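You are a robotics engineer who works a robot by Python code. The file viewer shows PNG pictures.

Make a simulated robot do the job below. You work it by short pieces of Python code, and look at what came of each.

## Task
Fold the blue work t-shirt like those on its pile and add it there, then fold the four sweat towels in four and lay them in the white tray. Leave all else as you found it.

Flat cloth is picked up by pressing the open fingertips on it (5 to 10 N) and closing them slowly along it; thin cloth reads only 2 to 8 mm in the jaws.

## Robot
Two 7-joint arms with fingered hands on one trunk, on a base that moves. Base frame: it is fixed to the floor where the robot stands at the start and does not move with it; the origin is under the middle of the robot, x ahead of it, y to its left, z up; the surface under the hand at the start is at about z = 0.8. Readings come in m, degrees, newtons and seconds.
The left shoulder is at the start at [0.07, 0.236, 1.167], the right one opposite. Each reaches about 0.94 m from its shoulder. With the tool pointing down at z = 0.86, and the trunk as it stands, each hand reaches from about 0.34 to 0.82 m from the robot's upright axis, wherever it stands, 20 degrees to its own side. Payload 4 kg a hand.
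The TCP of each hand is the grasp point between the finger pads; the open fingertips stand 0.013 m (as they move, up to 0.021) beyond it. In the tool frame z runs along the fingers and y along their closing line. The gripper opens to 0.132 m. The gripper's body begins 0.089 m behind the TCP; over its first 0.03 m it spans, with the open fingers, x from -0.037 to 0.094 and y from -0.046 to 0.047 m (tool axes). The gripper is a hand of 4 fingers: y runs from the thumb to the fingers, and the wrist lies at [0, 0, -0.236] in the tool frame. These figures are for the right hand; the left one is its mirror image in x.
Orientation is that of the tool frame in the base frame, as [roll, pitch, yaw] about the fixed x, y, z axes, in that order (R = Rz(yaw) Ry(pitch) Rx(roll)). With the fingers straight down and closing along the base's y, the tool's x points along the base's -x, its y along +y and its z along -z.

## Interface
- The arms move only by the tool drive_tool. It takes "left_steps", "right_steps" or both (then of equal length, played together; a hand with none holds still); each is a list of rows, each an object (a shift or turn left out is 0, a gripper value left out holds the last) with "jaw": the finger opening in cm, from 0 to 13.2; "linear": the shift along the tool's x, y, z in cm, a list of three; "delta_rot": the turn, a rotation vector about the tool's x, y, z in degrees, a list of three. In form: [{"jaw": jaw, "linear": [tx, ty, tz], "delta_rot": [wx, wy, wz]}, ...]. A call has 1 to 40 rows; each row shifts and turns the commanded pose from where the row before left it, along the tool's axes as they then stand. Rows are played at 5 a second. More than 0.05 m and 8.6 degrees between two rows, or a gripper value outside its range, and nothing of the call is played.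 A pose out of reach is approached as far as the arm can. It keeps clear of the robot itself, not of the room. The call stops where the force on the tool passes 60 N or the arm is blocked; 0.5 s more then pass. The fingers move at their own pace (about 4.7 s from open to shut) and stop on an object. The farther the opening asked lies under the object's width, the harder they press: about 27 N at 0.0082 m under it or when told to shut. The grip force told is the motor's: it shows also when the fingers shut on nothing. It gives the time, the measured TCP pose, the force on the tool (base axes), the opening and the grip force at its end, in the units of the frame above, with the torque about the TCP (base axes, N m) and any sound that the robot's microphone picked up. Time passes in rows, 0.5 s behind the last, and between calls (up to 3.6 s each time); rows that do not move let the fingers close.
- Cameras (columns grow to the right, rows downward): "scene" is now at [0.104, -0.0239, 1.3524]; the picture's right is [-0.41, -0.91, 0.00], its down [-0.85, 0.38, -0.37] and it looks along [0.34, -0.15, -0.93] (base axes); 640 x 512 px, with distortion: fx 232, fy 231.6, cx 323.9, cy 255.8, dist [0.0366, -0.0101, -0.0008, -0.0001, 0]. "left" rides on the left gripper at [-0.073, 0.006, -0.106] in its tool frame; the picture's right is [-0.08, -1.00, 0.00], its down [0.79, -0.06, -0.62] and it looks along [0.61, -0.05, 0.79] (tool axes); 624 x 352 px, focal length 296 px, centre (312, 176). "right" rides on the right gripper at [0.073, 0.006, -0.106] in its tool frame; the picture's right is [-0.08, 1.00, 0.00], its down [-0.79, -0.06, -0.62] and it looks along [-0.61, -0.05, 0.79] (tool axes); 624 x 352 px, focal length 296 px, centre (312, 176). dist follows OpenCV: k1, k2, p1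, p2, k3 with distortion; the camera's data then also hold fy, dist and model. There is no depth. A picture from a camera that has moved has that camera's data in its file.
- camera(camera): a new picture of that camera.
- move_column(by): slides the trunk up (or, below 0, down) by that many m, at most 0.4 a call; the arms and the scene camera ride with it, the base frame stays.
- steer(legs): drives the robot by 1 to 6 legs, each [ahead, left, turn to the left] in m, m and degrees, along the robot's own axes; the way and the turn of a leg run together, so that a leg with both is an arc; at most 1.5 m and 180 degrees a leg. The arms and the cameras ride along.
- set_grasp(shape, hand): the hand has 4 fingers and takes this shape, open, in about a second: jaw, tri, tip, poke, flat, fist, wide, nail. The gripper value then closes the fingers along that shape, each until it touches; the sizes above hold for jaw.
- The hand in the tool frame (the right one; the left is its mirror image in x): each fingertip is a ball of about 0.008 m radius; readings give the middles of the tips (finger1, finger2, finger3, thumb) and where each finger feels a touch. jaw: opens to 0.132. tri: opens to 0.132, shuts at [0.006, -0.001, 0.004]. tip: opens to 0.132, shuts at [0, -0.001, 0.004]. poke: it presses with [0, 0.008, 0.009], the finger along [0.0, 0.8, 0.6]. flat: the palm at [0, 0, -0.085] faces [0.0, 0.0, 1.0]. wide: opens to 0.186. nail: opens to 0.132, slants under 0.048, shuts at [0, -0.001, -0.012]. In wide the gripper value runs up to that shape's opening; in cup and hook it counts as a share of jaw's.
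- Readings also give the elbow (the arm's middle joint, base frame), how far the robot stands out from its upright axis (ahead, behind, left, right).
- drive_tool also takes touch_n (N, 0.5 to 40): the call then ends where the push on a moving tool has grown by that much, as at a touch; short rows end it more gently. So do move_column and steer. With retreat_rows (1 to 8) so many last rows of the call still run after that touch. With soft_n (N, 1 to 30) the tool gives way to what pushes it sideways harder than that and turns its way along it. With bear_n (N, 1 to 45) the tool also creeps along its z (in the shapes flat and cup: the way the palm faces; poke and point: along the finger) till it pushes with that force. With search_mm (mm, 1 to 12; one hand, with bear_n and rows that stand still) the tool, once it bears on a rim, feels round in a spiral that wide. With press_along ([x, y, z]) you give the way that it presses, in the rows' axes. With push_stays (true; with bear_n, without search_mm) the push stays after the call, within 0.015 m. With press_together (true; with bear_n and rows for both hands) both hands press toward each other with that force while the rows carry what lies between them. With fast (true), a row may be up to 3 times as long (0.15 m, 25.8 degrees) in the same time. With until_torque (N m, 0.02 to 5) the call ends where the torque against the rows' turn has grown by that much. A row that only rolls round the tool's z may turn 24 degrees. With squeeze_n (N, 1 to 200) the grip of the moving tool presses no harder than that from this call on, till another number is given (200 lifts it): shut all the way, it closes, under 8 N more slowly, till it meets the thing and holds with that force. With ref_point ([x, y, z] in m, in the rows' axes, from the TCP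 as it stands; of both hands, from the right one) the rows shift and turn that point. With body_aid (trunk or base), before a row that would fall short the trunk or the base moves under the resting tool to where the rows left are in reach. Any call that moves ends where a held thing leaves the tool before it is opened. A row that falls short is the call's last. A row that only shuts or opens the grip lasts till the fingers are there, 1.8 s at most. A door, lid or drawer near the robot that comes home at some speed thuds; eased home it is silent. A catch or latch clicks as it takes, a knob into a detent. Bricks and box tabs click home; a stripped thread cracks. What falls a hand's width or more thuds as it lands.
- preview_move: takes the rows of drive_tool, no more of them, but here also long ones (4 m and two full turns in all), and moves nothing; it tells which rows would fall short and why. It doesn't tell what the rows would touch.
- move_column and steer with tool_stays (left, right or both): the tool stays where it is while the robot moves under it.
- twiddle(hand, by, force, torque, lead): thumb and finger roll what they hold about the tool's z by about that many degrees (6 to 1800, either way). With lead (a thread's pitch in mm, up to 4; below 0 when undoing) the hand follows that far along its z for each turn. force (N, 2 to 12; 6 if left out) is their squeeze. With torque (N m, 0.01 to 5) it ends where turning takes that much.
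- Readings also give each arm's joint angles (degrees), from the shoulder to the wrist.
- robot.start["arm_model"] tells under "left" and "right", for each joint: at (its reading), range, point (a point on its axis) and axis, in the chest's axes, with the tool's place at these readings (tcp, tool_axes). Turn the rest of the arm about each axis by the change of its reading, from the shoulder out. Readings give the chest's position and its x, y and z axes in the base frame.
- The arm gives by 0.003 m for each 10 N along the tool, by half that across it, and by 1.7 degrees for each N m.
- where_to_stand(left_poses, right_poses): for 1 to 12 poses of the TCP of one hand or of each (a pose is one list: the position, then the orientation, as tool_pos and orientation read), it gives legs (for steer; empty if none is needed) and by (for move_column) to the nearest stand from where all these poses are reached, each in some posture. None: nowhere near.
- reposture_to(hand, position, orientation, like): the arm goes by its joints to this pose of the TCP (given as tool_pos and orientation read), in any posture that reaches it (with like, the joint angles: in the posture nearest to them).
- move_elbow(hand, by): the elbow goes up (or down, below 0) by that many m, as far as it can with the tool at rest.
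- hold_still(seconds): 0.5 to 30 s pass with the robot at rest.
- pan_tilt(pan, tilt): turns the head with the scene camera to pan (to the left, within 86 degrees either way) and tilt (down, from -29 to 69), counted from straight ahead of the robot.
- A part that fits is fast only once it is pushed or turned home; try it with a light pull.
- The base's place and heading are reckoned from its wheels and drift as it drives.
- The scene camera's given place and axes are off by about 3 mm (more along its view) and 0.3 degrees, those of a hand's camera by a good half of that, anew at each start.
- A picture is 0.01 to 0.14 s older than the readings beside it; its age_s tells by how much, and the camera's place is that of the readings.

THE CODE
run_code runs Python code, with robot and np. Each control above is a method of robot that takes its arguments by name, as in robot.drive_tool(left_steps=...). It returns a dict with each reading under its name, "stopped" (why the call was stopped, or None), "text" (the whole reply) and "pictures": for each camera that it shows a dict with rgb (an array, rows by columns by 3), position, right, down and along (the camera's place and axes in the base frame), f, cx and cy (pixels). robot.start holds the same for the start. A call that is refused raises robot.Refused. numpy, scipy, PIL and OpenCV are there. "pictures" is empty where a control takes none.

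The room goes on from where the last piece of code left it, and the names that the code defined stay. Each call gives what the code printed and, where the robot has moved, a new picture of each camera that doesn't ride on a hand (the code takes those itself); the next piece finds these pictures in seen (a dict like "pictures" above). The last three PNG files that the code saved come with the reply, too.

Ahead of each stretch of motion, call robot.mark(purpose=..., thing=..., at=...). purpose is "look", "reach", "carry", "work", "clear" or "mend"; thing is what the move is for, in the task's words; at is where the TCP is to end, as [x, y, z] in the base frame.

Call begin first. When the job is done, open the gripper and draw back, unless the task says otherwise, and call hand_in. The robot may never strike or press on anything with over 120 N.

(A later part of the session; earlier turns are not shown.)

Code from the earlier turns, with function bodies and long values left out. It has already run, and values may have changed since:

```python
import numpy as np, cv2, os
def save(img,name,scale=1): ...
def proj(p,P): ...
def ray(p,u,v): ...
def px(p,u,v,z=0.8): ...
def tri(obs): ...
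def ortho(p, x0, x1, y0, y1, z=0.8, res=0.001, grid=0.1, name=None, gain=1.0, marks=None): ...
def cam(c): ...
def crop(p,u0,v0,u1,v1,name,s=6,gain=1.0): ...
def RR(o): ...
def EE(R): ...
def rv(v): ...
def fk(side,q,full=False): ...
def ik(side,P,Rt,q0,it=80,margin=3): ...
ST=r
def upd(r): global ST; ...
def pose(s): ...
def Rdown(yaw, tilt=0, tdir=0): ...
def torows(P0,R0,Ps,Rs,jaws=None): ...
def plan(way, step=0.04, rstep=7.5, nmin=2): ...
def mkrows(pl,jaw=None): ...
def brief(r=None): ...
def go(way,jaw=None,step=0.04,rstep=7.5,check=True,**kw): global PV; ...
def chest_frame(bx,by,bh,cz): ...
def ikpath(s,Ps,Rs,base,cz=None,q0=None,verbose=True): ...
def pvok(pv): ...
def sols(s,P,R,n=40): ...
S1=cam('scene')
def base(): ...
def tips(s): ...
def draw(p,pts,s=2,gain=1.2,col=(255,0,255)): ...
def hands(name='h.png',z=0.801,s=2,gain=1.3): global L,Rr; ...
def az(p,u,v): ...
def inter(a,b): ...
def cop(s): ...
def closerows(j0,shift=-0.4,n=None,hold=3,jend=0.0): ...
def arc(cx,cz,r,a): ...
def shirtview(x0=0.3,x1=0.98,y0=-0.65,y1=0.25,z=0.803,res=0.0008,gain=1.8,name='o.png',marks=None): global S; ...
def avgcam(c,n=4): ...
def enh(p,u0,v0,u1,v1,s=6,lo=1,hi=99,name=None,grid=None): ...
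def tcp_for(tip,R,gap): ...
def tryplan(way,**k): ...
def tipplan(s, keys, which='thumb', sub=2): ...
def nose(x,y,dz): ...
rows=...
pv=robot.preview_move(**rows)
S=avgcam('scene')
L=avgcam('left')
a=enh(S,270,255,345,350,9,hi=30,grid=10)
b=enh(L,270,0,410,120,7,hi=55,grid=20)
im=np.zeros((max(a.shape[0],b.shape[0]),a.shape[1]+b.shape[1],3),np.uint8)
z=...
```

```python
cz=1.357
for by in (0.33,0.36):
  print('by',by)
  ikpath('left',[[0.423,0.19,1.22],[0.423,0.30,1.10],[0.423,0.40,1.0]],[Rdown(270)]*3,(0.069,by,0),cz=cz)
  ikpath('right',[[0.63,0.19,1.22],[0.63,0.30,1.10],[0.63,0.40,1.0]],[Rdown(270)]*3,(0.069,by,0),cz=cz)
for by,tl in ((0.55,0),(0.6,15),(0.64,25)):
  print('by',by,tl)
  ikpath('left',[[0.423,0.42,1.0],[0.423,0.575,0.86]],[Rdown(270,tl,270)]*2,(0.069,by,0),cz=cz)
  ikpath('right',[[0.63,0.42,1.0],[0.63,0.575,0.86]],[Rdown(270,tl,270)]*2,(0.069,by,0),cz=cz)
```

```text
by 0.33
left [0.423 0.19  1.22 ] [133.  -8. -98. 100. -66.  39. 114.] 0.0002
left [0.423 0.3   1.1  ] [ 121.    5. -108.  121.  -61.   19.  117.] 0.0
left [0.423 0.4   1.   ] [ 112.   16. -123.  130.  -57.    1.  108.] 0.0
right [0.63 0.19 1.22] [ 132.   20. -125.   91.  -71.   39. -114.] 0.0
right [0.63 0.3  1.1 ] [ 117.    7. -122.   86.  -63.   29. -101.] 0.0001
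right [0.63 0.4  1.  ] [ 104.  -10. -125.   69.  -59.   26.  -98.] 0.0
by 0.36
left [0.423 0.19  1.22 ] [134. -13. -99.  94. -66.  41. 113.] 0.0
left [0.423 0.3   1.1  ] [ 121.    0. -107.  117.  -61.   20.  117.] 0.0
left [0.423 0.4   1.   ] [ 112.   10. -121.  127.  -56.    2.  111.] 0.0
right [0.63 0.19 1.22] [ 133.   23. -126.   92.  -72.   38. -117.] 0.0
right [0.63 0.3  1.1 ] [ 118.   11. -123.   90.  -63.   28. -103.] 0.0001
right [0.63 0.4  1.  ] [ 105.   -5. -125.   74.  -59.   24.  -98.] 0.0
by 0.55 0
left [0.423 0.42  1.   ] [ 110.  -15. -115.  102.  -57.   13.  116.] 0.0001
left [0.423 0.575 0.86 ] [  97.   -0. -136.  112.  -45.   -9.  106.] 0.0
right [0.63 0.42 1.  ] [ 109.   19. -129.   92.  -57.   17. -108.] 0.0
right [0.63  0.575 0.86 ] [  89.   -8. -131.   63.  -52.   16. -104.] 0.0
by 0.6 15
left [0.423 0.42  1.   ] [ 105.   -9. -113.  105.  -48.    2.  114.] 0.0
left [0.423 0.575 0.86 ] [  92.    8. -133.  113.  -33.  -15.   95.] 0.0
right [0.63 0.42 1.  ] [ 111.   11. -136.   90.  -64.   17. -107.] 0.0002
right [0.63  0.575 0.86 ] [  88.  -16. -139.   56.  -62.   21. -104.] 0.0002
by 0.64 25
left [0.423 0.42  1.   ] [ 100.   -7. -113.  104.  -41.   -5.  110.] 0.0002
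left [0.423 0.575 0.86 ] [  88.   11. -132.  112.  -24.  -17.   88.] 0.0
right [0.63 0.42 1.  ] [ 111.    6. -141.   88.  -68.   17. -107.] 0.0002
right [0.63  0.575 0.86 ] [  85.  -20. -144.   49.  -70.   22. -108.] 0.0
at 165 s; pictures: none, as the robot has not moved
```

```python
robot.mark(purpose="carry",thing="blue work t-shirt",at=[0.423,0.2,1.22])
upd(robot.steer(legs=[[0.0,0.165,0.0]],tool_stays='both'));brief()
S=avgcam('scene');crop(S,330,220,500,370,'c1.png',7,2.0)
```

```text
t 168.7 stopped: None base [0.0661, 0.1517, -0.5] chest z 1.3569
  left [0.4395, 0.0029, 1.2299] [180.0, 0.1, -0.3] F [1.4, 0.6, -0.8] gap 0.0116 grip 14.2 q [133.4, -10.2, -99.3, 93.9, -67.9, 41.2, 108.9]
  right [0.6481, 0.0025, 1.2339] [-180.0, -0.3, -0.3] F [-1.6, 0.0, -0.5] gap 0.008 grip 13.8 q [133.0, 17.3, -127.8, 85.3, -71.3, 41.8, -118.9]
at 169 s; pictures: scene, c1.png
```

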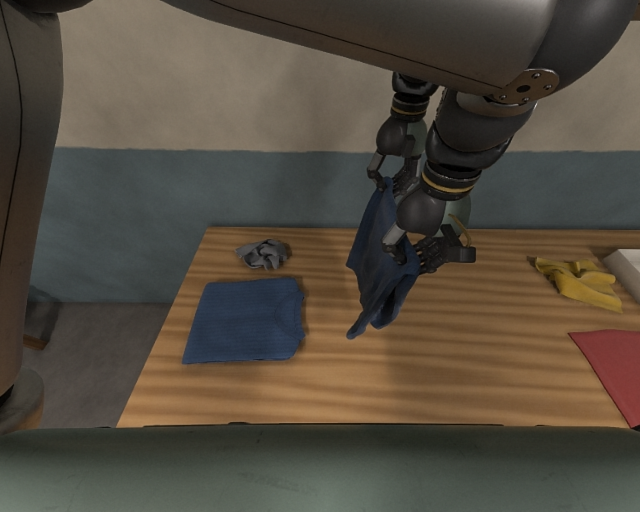

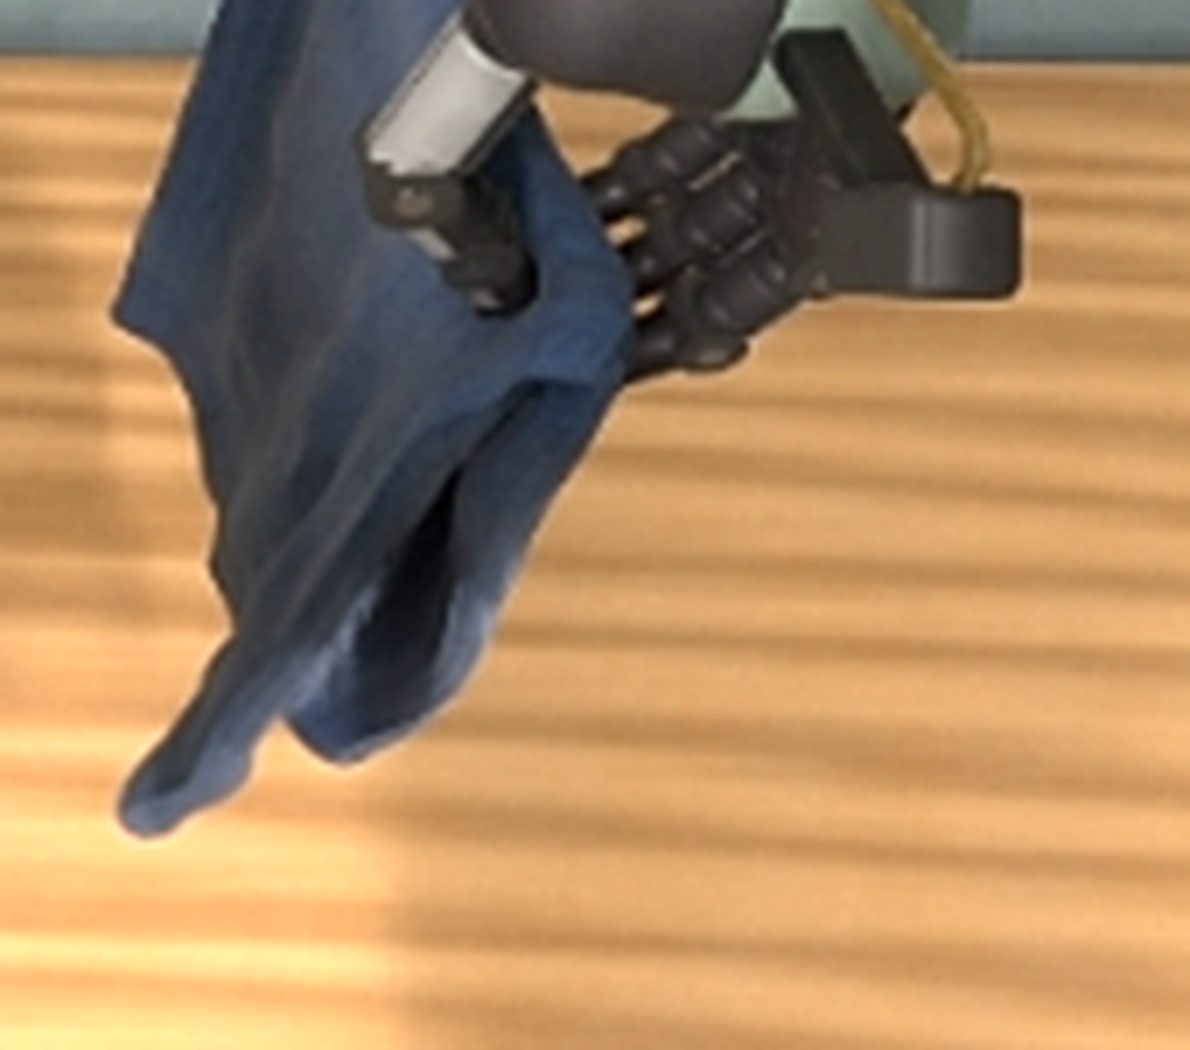

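```python
print([np.round(px(S,349,337,z),3) for z in (0.87,0.89,0.91)],[np.round(px(S,346,264,z),3) for z in (0.87,0.89)])
robot.mark(purpose="carry",thing="blue work t-shirt",at=[0.424,0.38,0.97])
R270=Rdown(270)
def both(keys,xl=0.424,xr=0.629,dz=0.003):
    return {'left':[([xl,y,z],R) for y,z,R in keys],'right':[([xr,y,z+dz],R) for y,z,R in keys]}
go(both([(0.005,1.175,R270),(0.025,1.142,R270),(0.055,1.122,R270)]),step=0.02)
upd(robot.steer(legs=[[0.0,0.145,0.0]]));brief()
S=avgcam('scene');crop(S,230,200,440,380,'c1.png',6,1.8)
```

```text
[array([0.428, 0.077, 0.87 ]), array([0.422, 0.08 , 0.89 ]), array([0.415, 0.082, 0.91 ])] [array([0.695, 0.068, 0.87 ]), array([0.681, 0.07 , 0.89 ])]
t 173.0 stopped: None base [0.0673, 0.2983, -0.5] chest z 1.3569
  left [0.4247, 0.1985, 1.1221] [179.9, 0.2, 0.0] F [0.4, 0.4, -0.8] gap 0.0114 grip 14.3 q [122.3, -4.5, -104.2, 110.0, -62.7, 24.6, 117.0]
  right [0.6291, 0.1976, 1.125] [179.9, -0.3, 0.1] F [-0.7, 0.0, -0.8] gap 0.008 grip 13.7 q [121.6, 15.8, -123.8, 92.4, -64.3, 28.9, -106.4]
at 173 s; pictures: scene, c1.png
```

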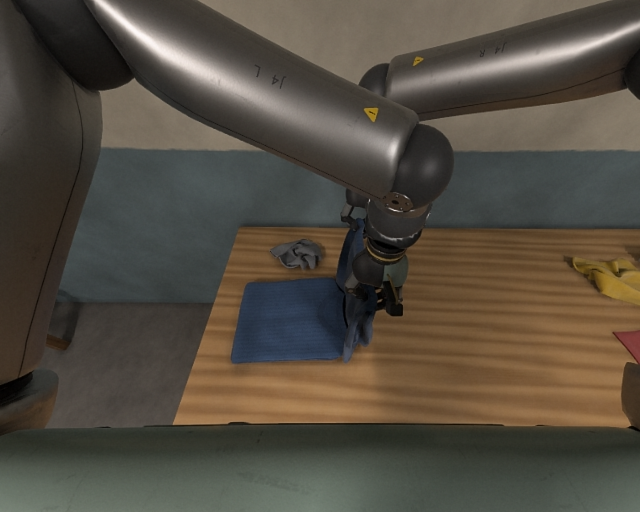

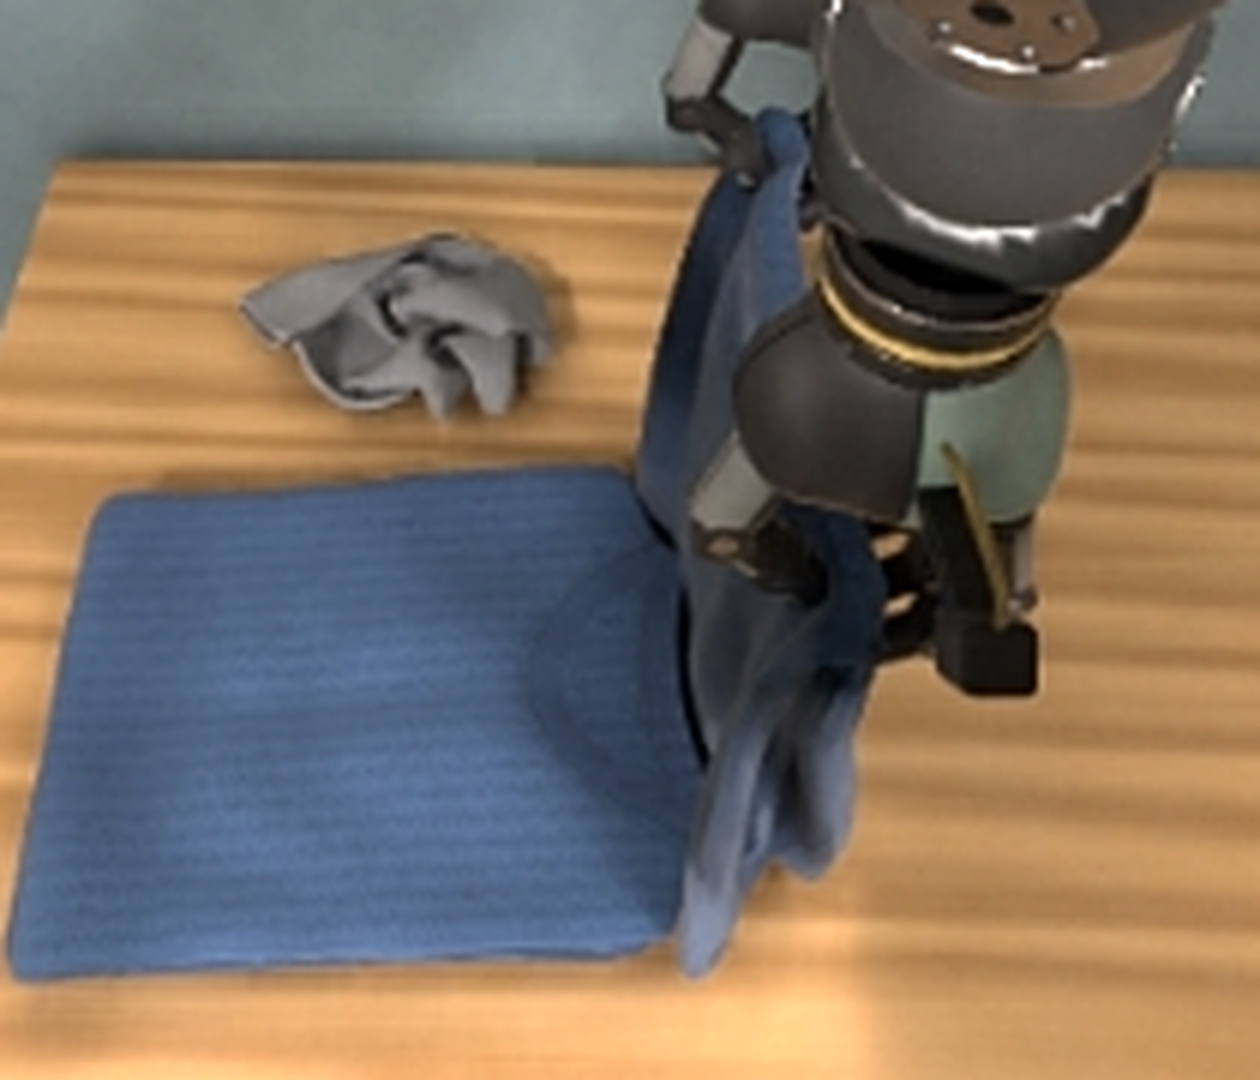

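```python
go(both([(0.25,1.092,R270),(0.315,1.04,R270),(0.378,0.985,R270)]),step=0.02);brief()
S=avgcam('scene');crop(S,220,200,430,380,'c1.png',6,1.8);hands(z=None,gain=1.6)
```

```text
t 180.7 stopped: None base [0.0673, 0.2985, -0.6] chest z 1.3568
  left [0.4238, 0.3772, 0.9847] [179.9, 0.2, 0.0] F [0.4, 0.1, -0.2] gap 0.0114 grip 14.2 q [110.3, 17.1, -124.7, 129.6, -55.9, -1.8, 106.4]
  right [0.6291, 0.3769, 0.9875] [179.9, -0.2, 0.0] F [-0.8, -0.2, -0.5] gap 0.008 grip 14.4 q [102.4, -12.3, -124.9, 66.2, -59.3, 25.4, -98.8]
  * left joints allow a turn about the tool's z of [280.0, -70.0]
  * right joints allow a turn about the tool's z of [280.0, -90.0]
at 182 s; pictures: scene, c1.png, h.png
```

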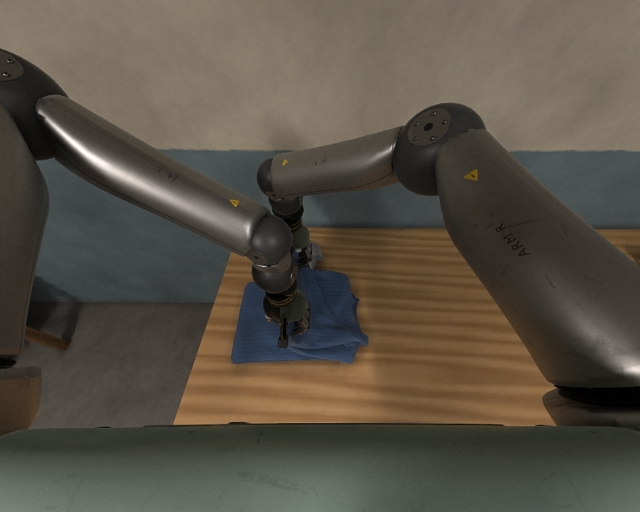

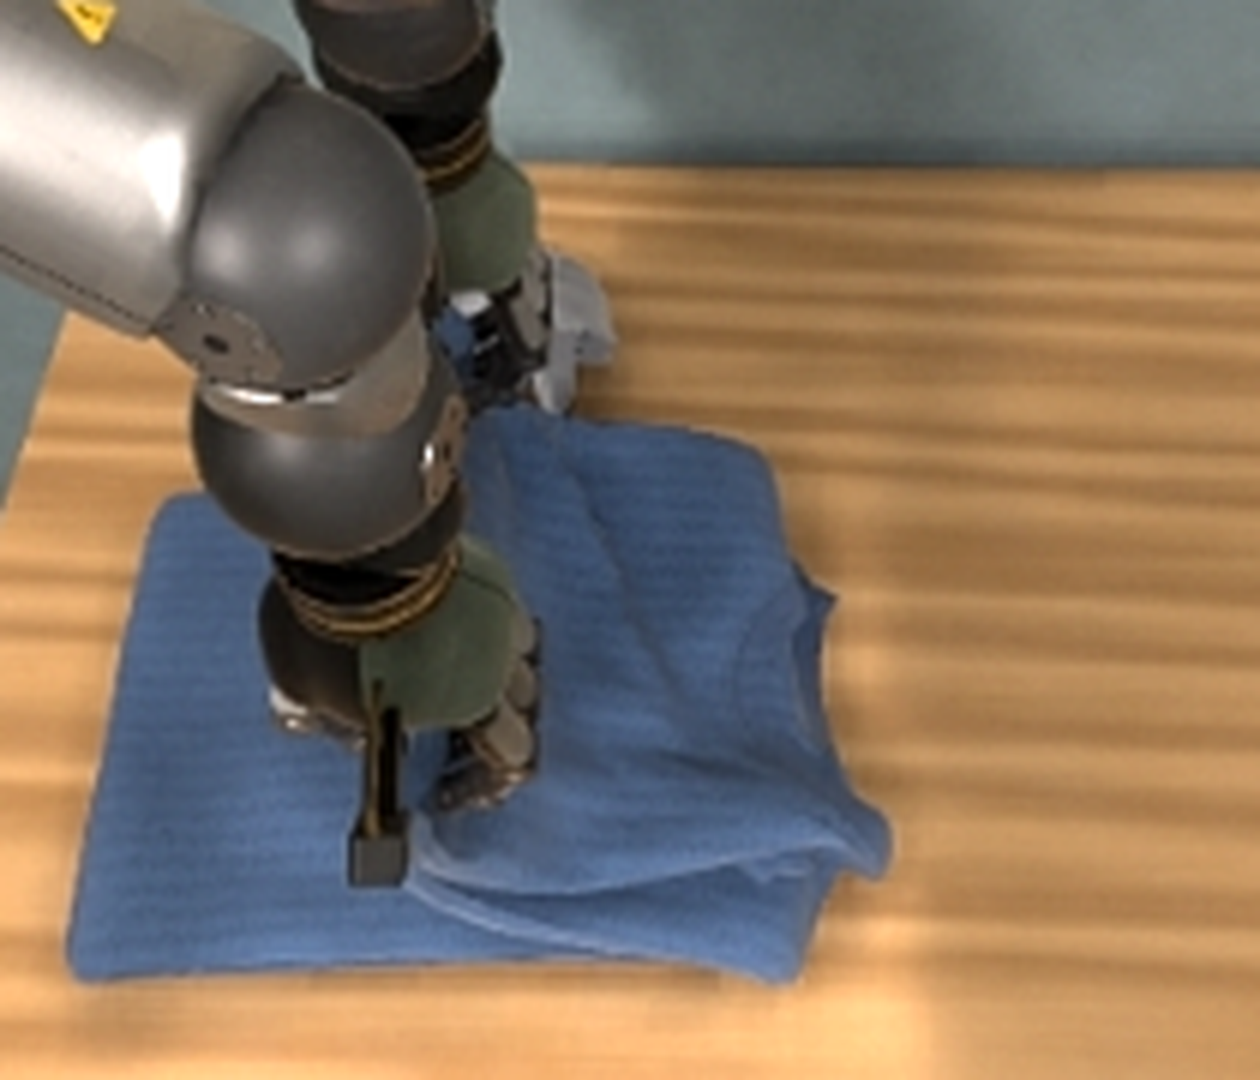

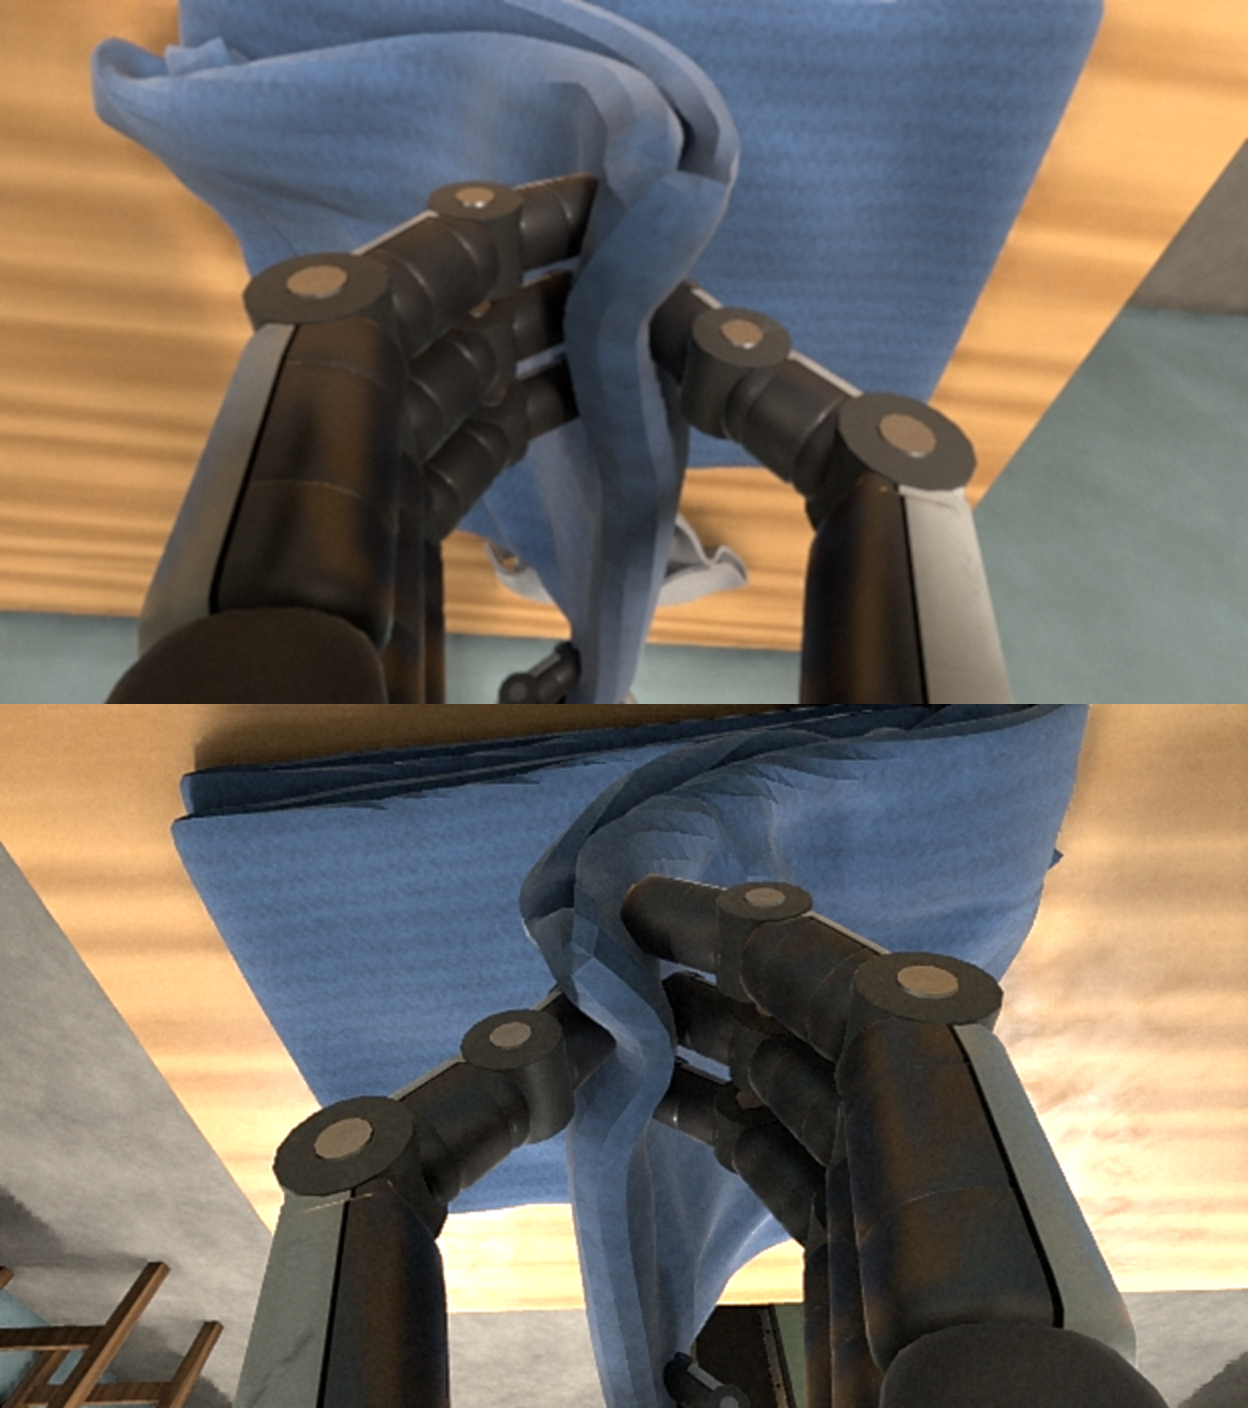

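```python
enh(S,285,255,385,375,9,hi=45,grid=10,name='c1.png')
L=avgcam('left');enh(L,20,0,300,170,5,hi=50,grid=20,name='c2.png')
ortho(S,0.3,0.8,0.1,0.7,z=0.83,res=0.0006,gain=1.9,grid=0.05,name='o.png');
```

```text
at 185 s; pictures: c1.png, c2.png, o.png
```

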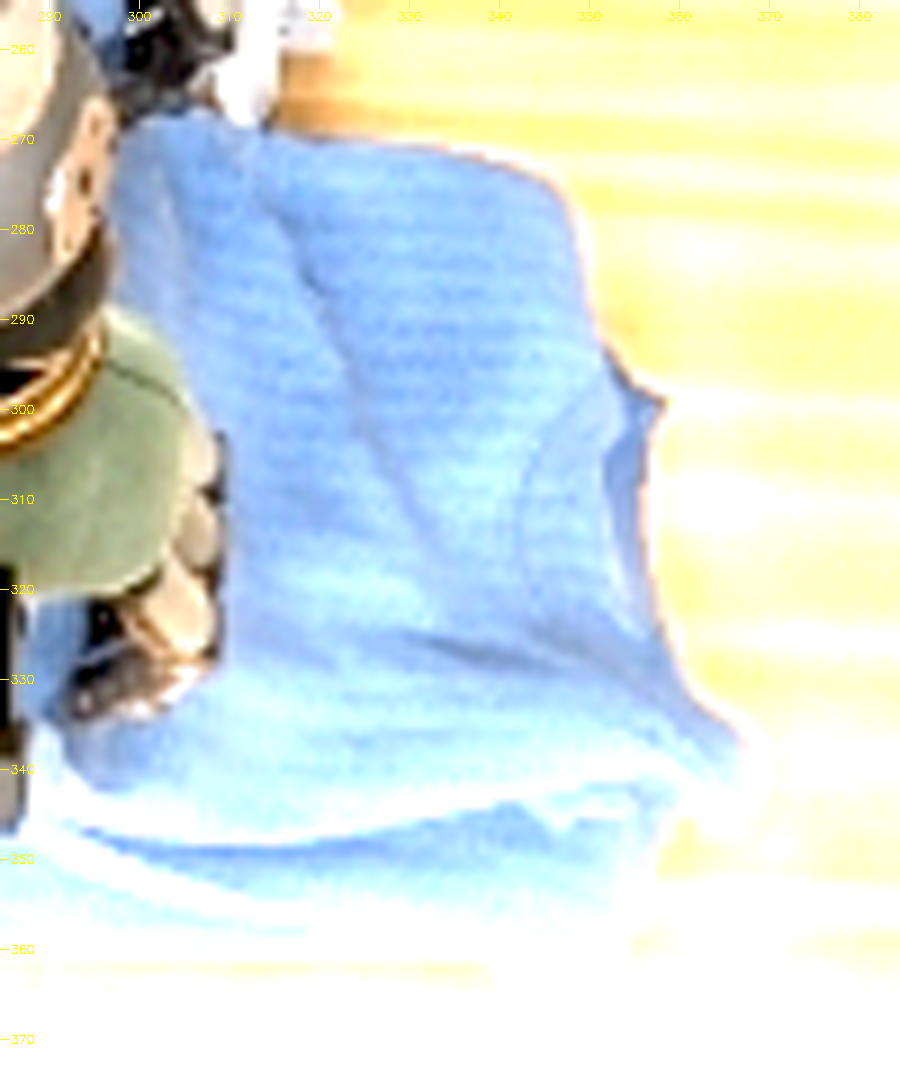

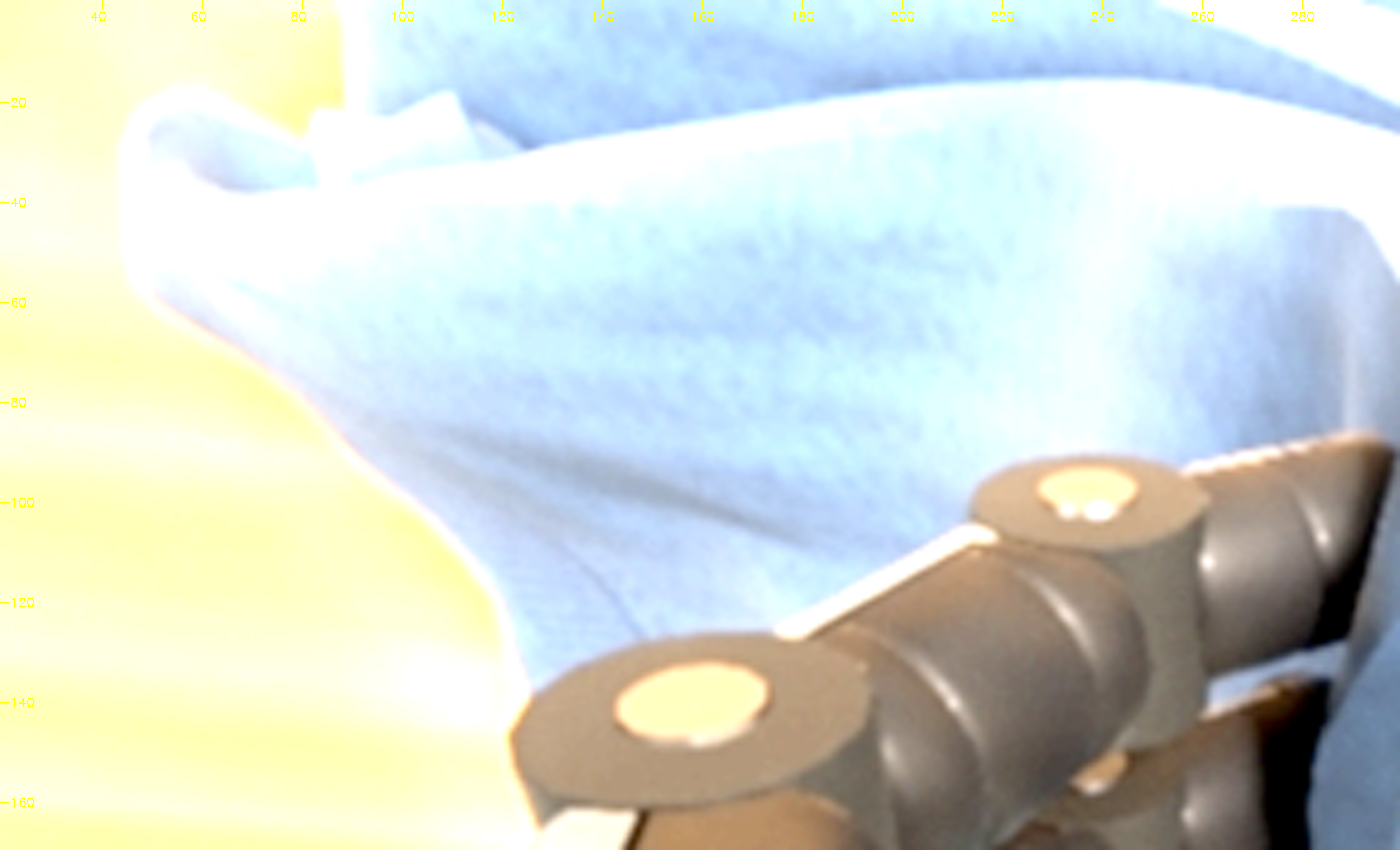

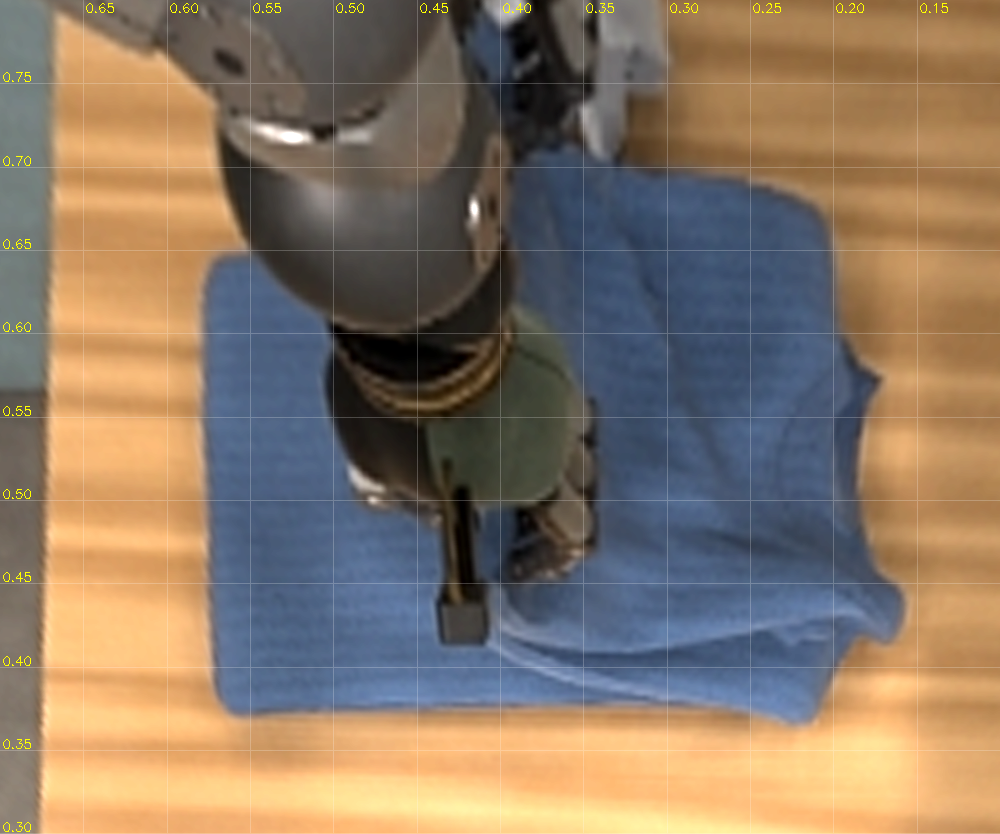

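```python
robot.mark(purpose="carry",thing="blue work t-shirt",at=[0.424,0.555,0.875])
upd(robot.steer(legs=[[-0.003,0.25,0.0]],tool_stays='both'));brief()
go(both([(0.45,0.955,Rdown(270,4,270)),(0.51,0.915,Rdown(270,8,270)),(0.555,0.878,Rdown(270,10,270))]),step=0.018);brief()
S=avgcam('scene');crop(S,280,220,480,380,'c1.png',6,1.8);hands(z=None,gain=1.6)
ortho(S,0.3,0.8,0.1,0.7,z=0.835,res=0.0006,gain=1.9,grid=0.05,name='o.png');
```

```text
t 188.8 stopped: stopped in leg 1: the robot was blocked (the scanner: something stands in the base's way); the commanded pose is now the measured one base [0.0668, 0.3539, -0.7] chest z 1.3569
  left [0.4233, 0.3768, 0.9848] [179.8, 0.2, 0.0] F [0.1, 0.3, -0.4] gap 0.0114 grip 13.8 q [108.8, 8.6, -121.0, 124.0, -56.6, 0.9, 111.0]
  right [0.6282, 0.3768, 0.9878] [179.9, -0.2, 0.0] F [-0.3, 0.0, -0.3] gap 0.008 grip 13.3 q [104.0, -3.7, -124.8, 75.7, -58.2, 21.7, -99.3]
  * stops so far 1
  * stopped in leg 1 the robot was blocked (the scanner: something stands in the base's way); the commanded pose is now the measured one
PREVIEW: right hand would fall short: row 6, 7, 8, 9, 10, 11, 12, 13 (row 6: joint 2 at its end (1 is at the shoulder); short by 0.004 m and 0.0 degrees; no clear posture reaches the last pose from here; it does with the base 0.0 m ahead and 0.2 to the left; with body_aid the robot looks for a place from which the rows are in reach)
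left fingertips at the last pose, as now bent (base frame): [[0.401, 0.544, 0.876], [0.424, 0.541, 0.876], [0.447, 0.544, 0.876], [0.424, 0.566, 0.874]]
right fingertips at the last pose, as now bent (base frame): [[0.652, 0.547, 0.878], [0.629, 0.543, 0.878], [0.606, 0.546, 0.878], [0.629, 0.565, 0.877]]
Traceback (most recent call last):
  File "code60", line 4, in <module>
    go(both([(0.45,0.955,Rdown(270,4,270)),(0.51,0.915,Rdown(270,8,270)),(0.555,0.878,Rdown(270,10,270))]),step=0.018);brief()
    ~~^^^^^^^^^^^^^^^^^^^^^^^^^^^^^^^^^^^^^^^^^^^^^^^^^^^^^^^^^^^^^^^^^^^^^^^^^^^^^^^^^^^^^^^^^^^^^^^^^^^^^^^^^^^^^^^^
  File "code7", line 69, in go
    if not pvok(pv): print('PREVIEW:',pv['text']);raise RuntimeError('preview')
                                                  ^^^^^^^^^^^^^^^^^^^^^^^^^^^^^
RuntimeError: preview
at 189 s; pictures: scene
```

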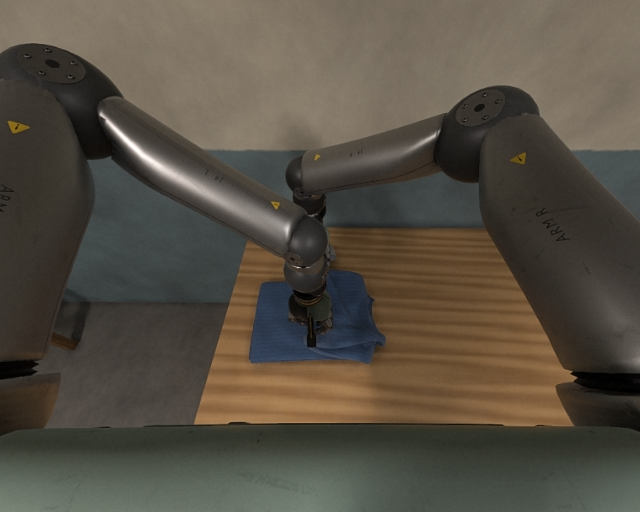

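```python
crop(S1,40,355,640,440,'c1.png',2.5,1.8)
for u,v in ((158,394),(161,384),(503,403),(499,384)): print(u,v,np.round(px(S1,u,v,0),3))
for z in (0.2,0.3): print(z,[np.round(px(S1,u,v,z),3) for u,v in ((300,401),(348,401),(280,422),(368,422))])
print(ST['stands out'])
o=[float(x) for x in EE(Rdown(270))]
w=robot.where_to_stand(left_poses=[[0.424,0.377,0.985]+o,[0.424,0.57,0.865]+o],right_poses=[[0.629,0.377,0.988]+o,[0.629,0.57,0.868]+o]);print(w['text'])
cz=1.357
for b in ((0.067,0.27,25),(0.05,0.27,30),(0.0,0.3,25)):
    print(b)
    ikpath('left',[[0.424,0.377,0.985],[0.424,0.57,0.865]],[Rdown(270)]*2,b,cz=cz)
    ikpath('right',[[0.629,0.377,0.985],[0.629,0.57,0.865]],[Rdown(270)]*2,b,cz=cz)
```

```text
158 394 [0.225 0.618 0.   ]
161 384 [0.273 0.623 0.   ]
503 403 [ 0.183 -1.225  0.   ]
499 384 [ 0.271 -1.246  0.   ]
0.2 [array([ 0.164, -0.168,  0.2  ]), array([ 0.163, -0.39 ,  0.2  ]), array([ 0.086, -0.085,  0.2  ]), array([ 0.086, -0.473,  0.2  ])]
0.3 [array([ 0.153, -0.177,  0.3  ]), array([ 0.153, -0.381,  0.3  ]), array([ 0.082, -0.1  ,  0.3  ]), array([ 0.081, -0.458,  0.3  ])]
[0.66, 0.29, 0.34, 0.3]
legs: [[0.075, -0.075, 0.0], [0.0, 0.0, 30.0]]
by: -0.2
(0.067, 0.27, 25)
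left [0.424 0.377 0.985] [ 109.   -4. -119.  112.  -55.    7.   88.] 0.0
left [0.424 0.57  0.865] [ 100.   15. -140.  105.  -42.   -2.   60.] 0.0
right [0.629 0.377 0.985] [ 105.   22. -126.   93.  -60.   13.  -85.] 0.0
right [0.629 0.57  0.865] [  82.  -20. -144.   30.  -51.   37.  -87.] 0.0023
(0.05, 0.27, 30)
left [0.424 0.377 0.985] [ 109.  -10. -119.  104.  -55.   11.   83.] 0.0
left [0.424 0.57  0.865] [  99.    7. -139.   97.  -42.    3.   58.] 0.0
right [0.629 0.377 0.985] [ 107.   29. -128.   95.  -59.   12.  -85.] 0.0001
right [0.629 0.57  0.865] [  82.  -12. -137.   33.  -55.   31.  -92.] 0.0
(0.0, 0.3, 25)
left [0.424 0.377 0.985] [ 108.  -12. -120.   95.  -55.   15.   82.] 0.0
left [0.424 0.57  0.865] [  98.    6. -138.   92.  -42.    7.   61.] 0.0
right [0.629 0.377 0.985] [ 106.   23. -130.   82.  -58.   18.  -95.] 0.0
right [0.629 0.57  0.865] [  77.  -18. -144.   15.  -55.   42. -100.] 0.0204
at 190 s; pictures: scene, c1.png
```

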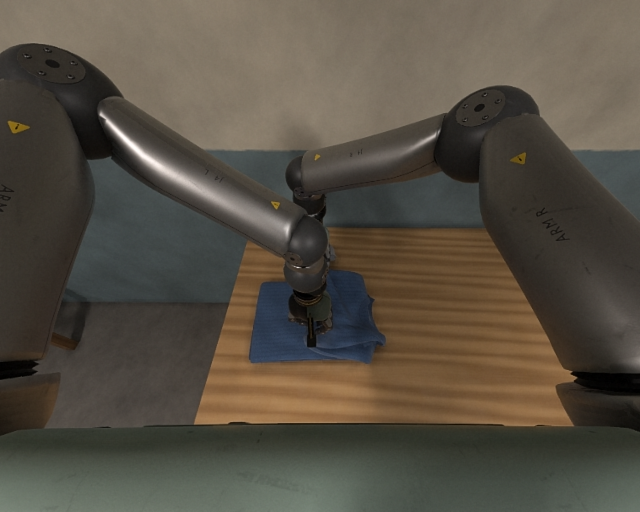

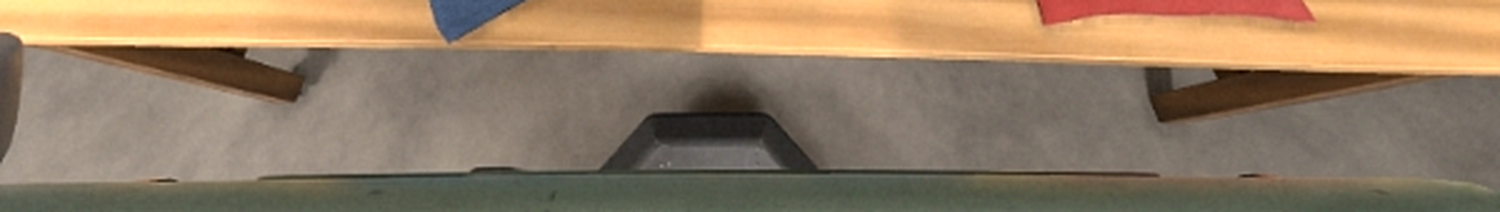

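```python
robot.mark(purpose="carry",thing="blue work t-shirt",at=[0.424,0.555,0.875])
upd(robot.steer(legs=[[-0.015,-0.07,33.0]],tool_stays='both'));brief()
if not ST['stopped']:
    go(both([(0.45,0.955,Rdown(270,2,270)),(0.51,0.915,Rdown(270,4,270)),(0.555,0.878,Rdown(270,5,270))]),step=0.018);brief()
S=avgcam('scene');hands(z=None,gain=1.6)
ortho(S,0.3,0.8,0.1,0.7,z=0.835,res=0.0006,gain=1.9,grid=0.05,name='o.png');
```

```text
t 195.7 stopped: None base [0.071, 0.2829, 32.7] chest z 1.3569
  left [0.4226, 0.3797, 0.9854] [179.7, 0.2, 0.3] F [0.2, -0.1, -0.4] gap 0.0114 grip 13.9 q [108.4, -12.6, -116.5, 105.7, -55.9, 9.6, 84.5]
  right [0.6276, 0.3798, 0.9876] [180.0, 0.0, 0.5] F [-0.7, -0.1, -0.2] gap 0.008 grip 14.2 q [109.0, 34.6, -128.6, 103.5, -59.9, 8.9, -81.8]
  * stops so far 1
t 198.9 stopped: None base [0.0709, 0.2828, 32.7] chest z 1.3526
  left [0.4236, 0.5558, 0.8778] [174.8, -0.1, 0.0] F [0.3, -0.7, -0.1] gap 0.0114 grip 13.8 q [95.5, 11.7, -129.0, 101.0, -47.6, 1.5, 54.1]
  right [0.6285, 0.5557, 0.881] [174.8, -0.2, 0.0] F [-0.7, -0.8, 0.0] gap 0.008 grip 13.6 q [88.2, -2.6, -129.3, 51.4, -62.0, 21.7, -88.1]
  * left joints allow a turn about the tool's z of [230.0, -130.0]
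  * right joints allow a turn about the tool's z of [280.0, -90.0]
  * stops so far 1
at 199 s; pictures: scene, h.png, o.png
```

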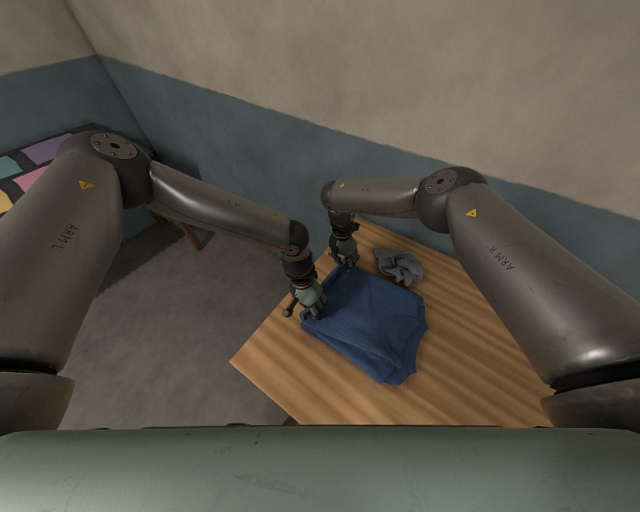

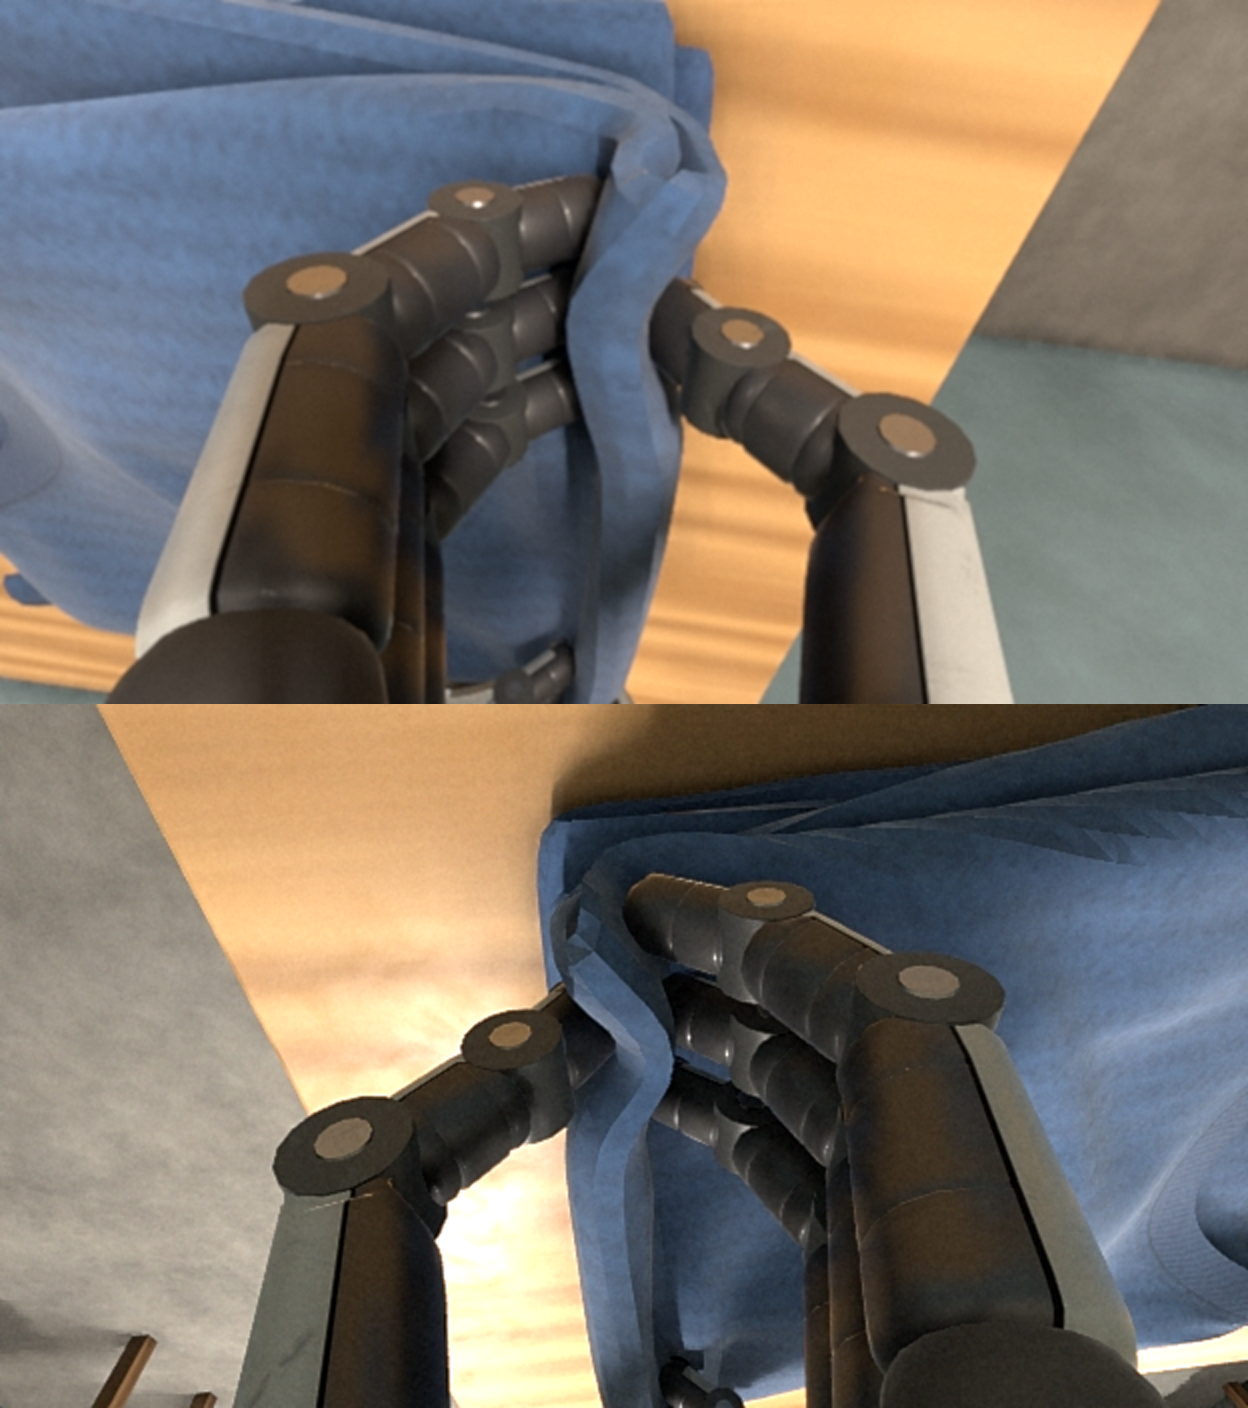

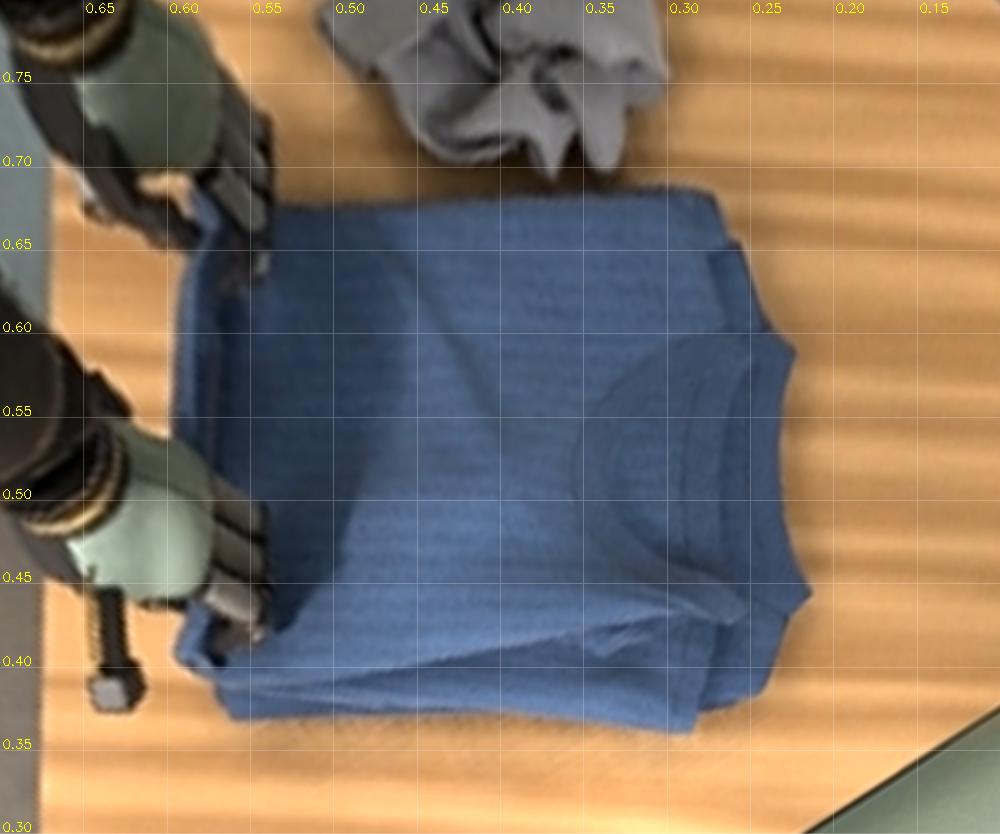

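```python
robot.mark(purpose="clear",thing="blue work t-shirt",at=[0.424,0.58,0.93])
def rel(x,dz): return [([x,0.543,0.858+dz],1.1,Rdown(270,3,270)),([x,0.544,0.856+dz],2.2,Rdown(270,0,270)),([x,0.552,0.857+dz],3.2,Rdown(270,-4,270)),([x,0.564,0.862+dz],3.6,Rdown(270,-7,270)),([x,0.570,0.885+dz],3.8,Rdown(270,-8,270)),([x,0.56,0.925+dz],4.0,Rdown(270,-8,270))]
rows=dict(left_steps=tipplan('left',rel(0.424,0),'fingers',sub=2),right_steps=tipplan('right',rel(0.629,0.003),'fingers',sub=2))
pv=robot.preview_move(**rows);print(pv['text'].split('\n')[0])
if pvok(pv):
    upd(robot.drive_tool(**rows));brief()
    S=avgcam('scene');hands(z=None,gain=1.6)
    ortho(S,0.3,0.8,0.1,0.7,z=0.835,res=0.0006,gain=1.9,grid=0.05,name='o.png');
    enh(S,295,255,440,395,8,hi=50,grid=10,name='c1.png')
```

```text
every row is in reach
t 202.1 stopped: None base [0.0709, 0.2829, 32.7] chest z 1.3552
  left [0.4247, 0.5863, 0.934] [-171.8, 0.1, -0.1] F [-0.5, 0.0, 0.1] gap 0.0382 grip 0.1 q [98.2, 9.9, -121.0, 104.4, -66.5, -3.4, 59.8]
  right [0.63, 0.5867, 0.9368] [-171.9, 0.1, 0.0] F [-0.1, 0.0, 0.5] gap 0.0388 grip 0.1 q [92.9, 9.6, -118.6, 67.6, -56.3, 12.4, -85.2]
  * left joints allow a turn about the tool's z of [240.0, -110.0]
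  * right joints allow a turn about the tool's z of [280.0, -100.0]
  * stops so far 1
at 202 s; pictures: scene, h.png, o.png, c1.png
```

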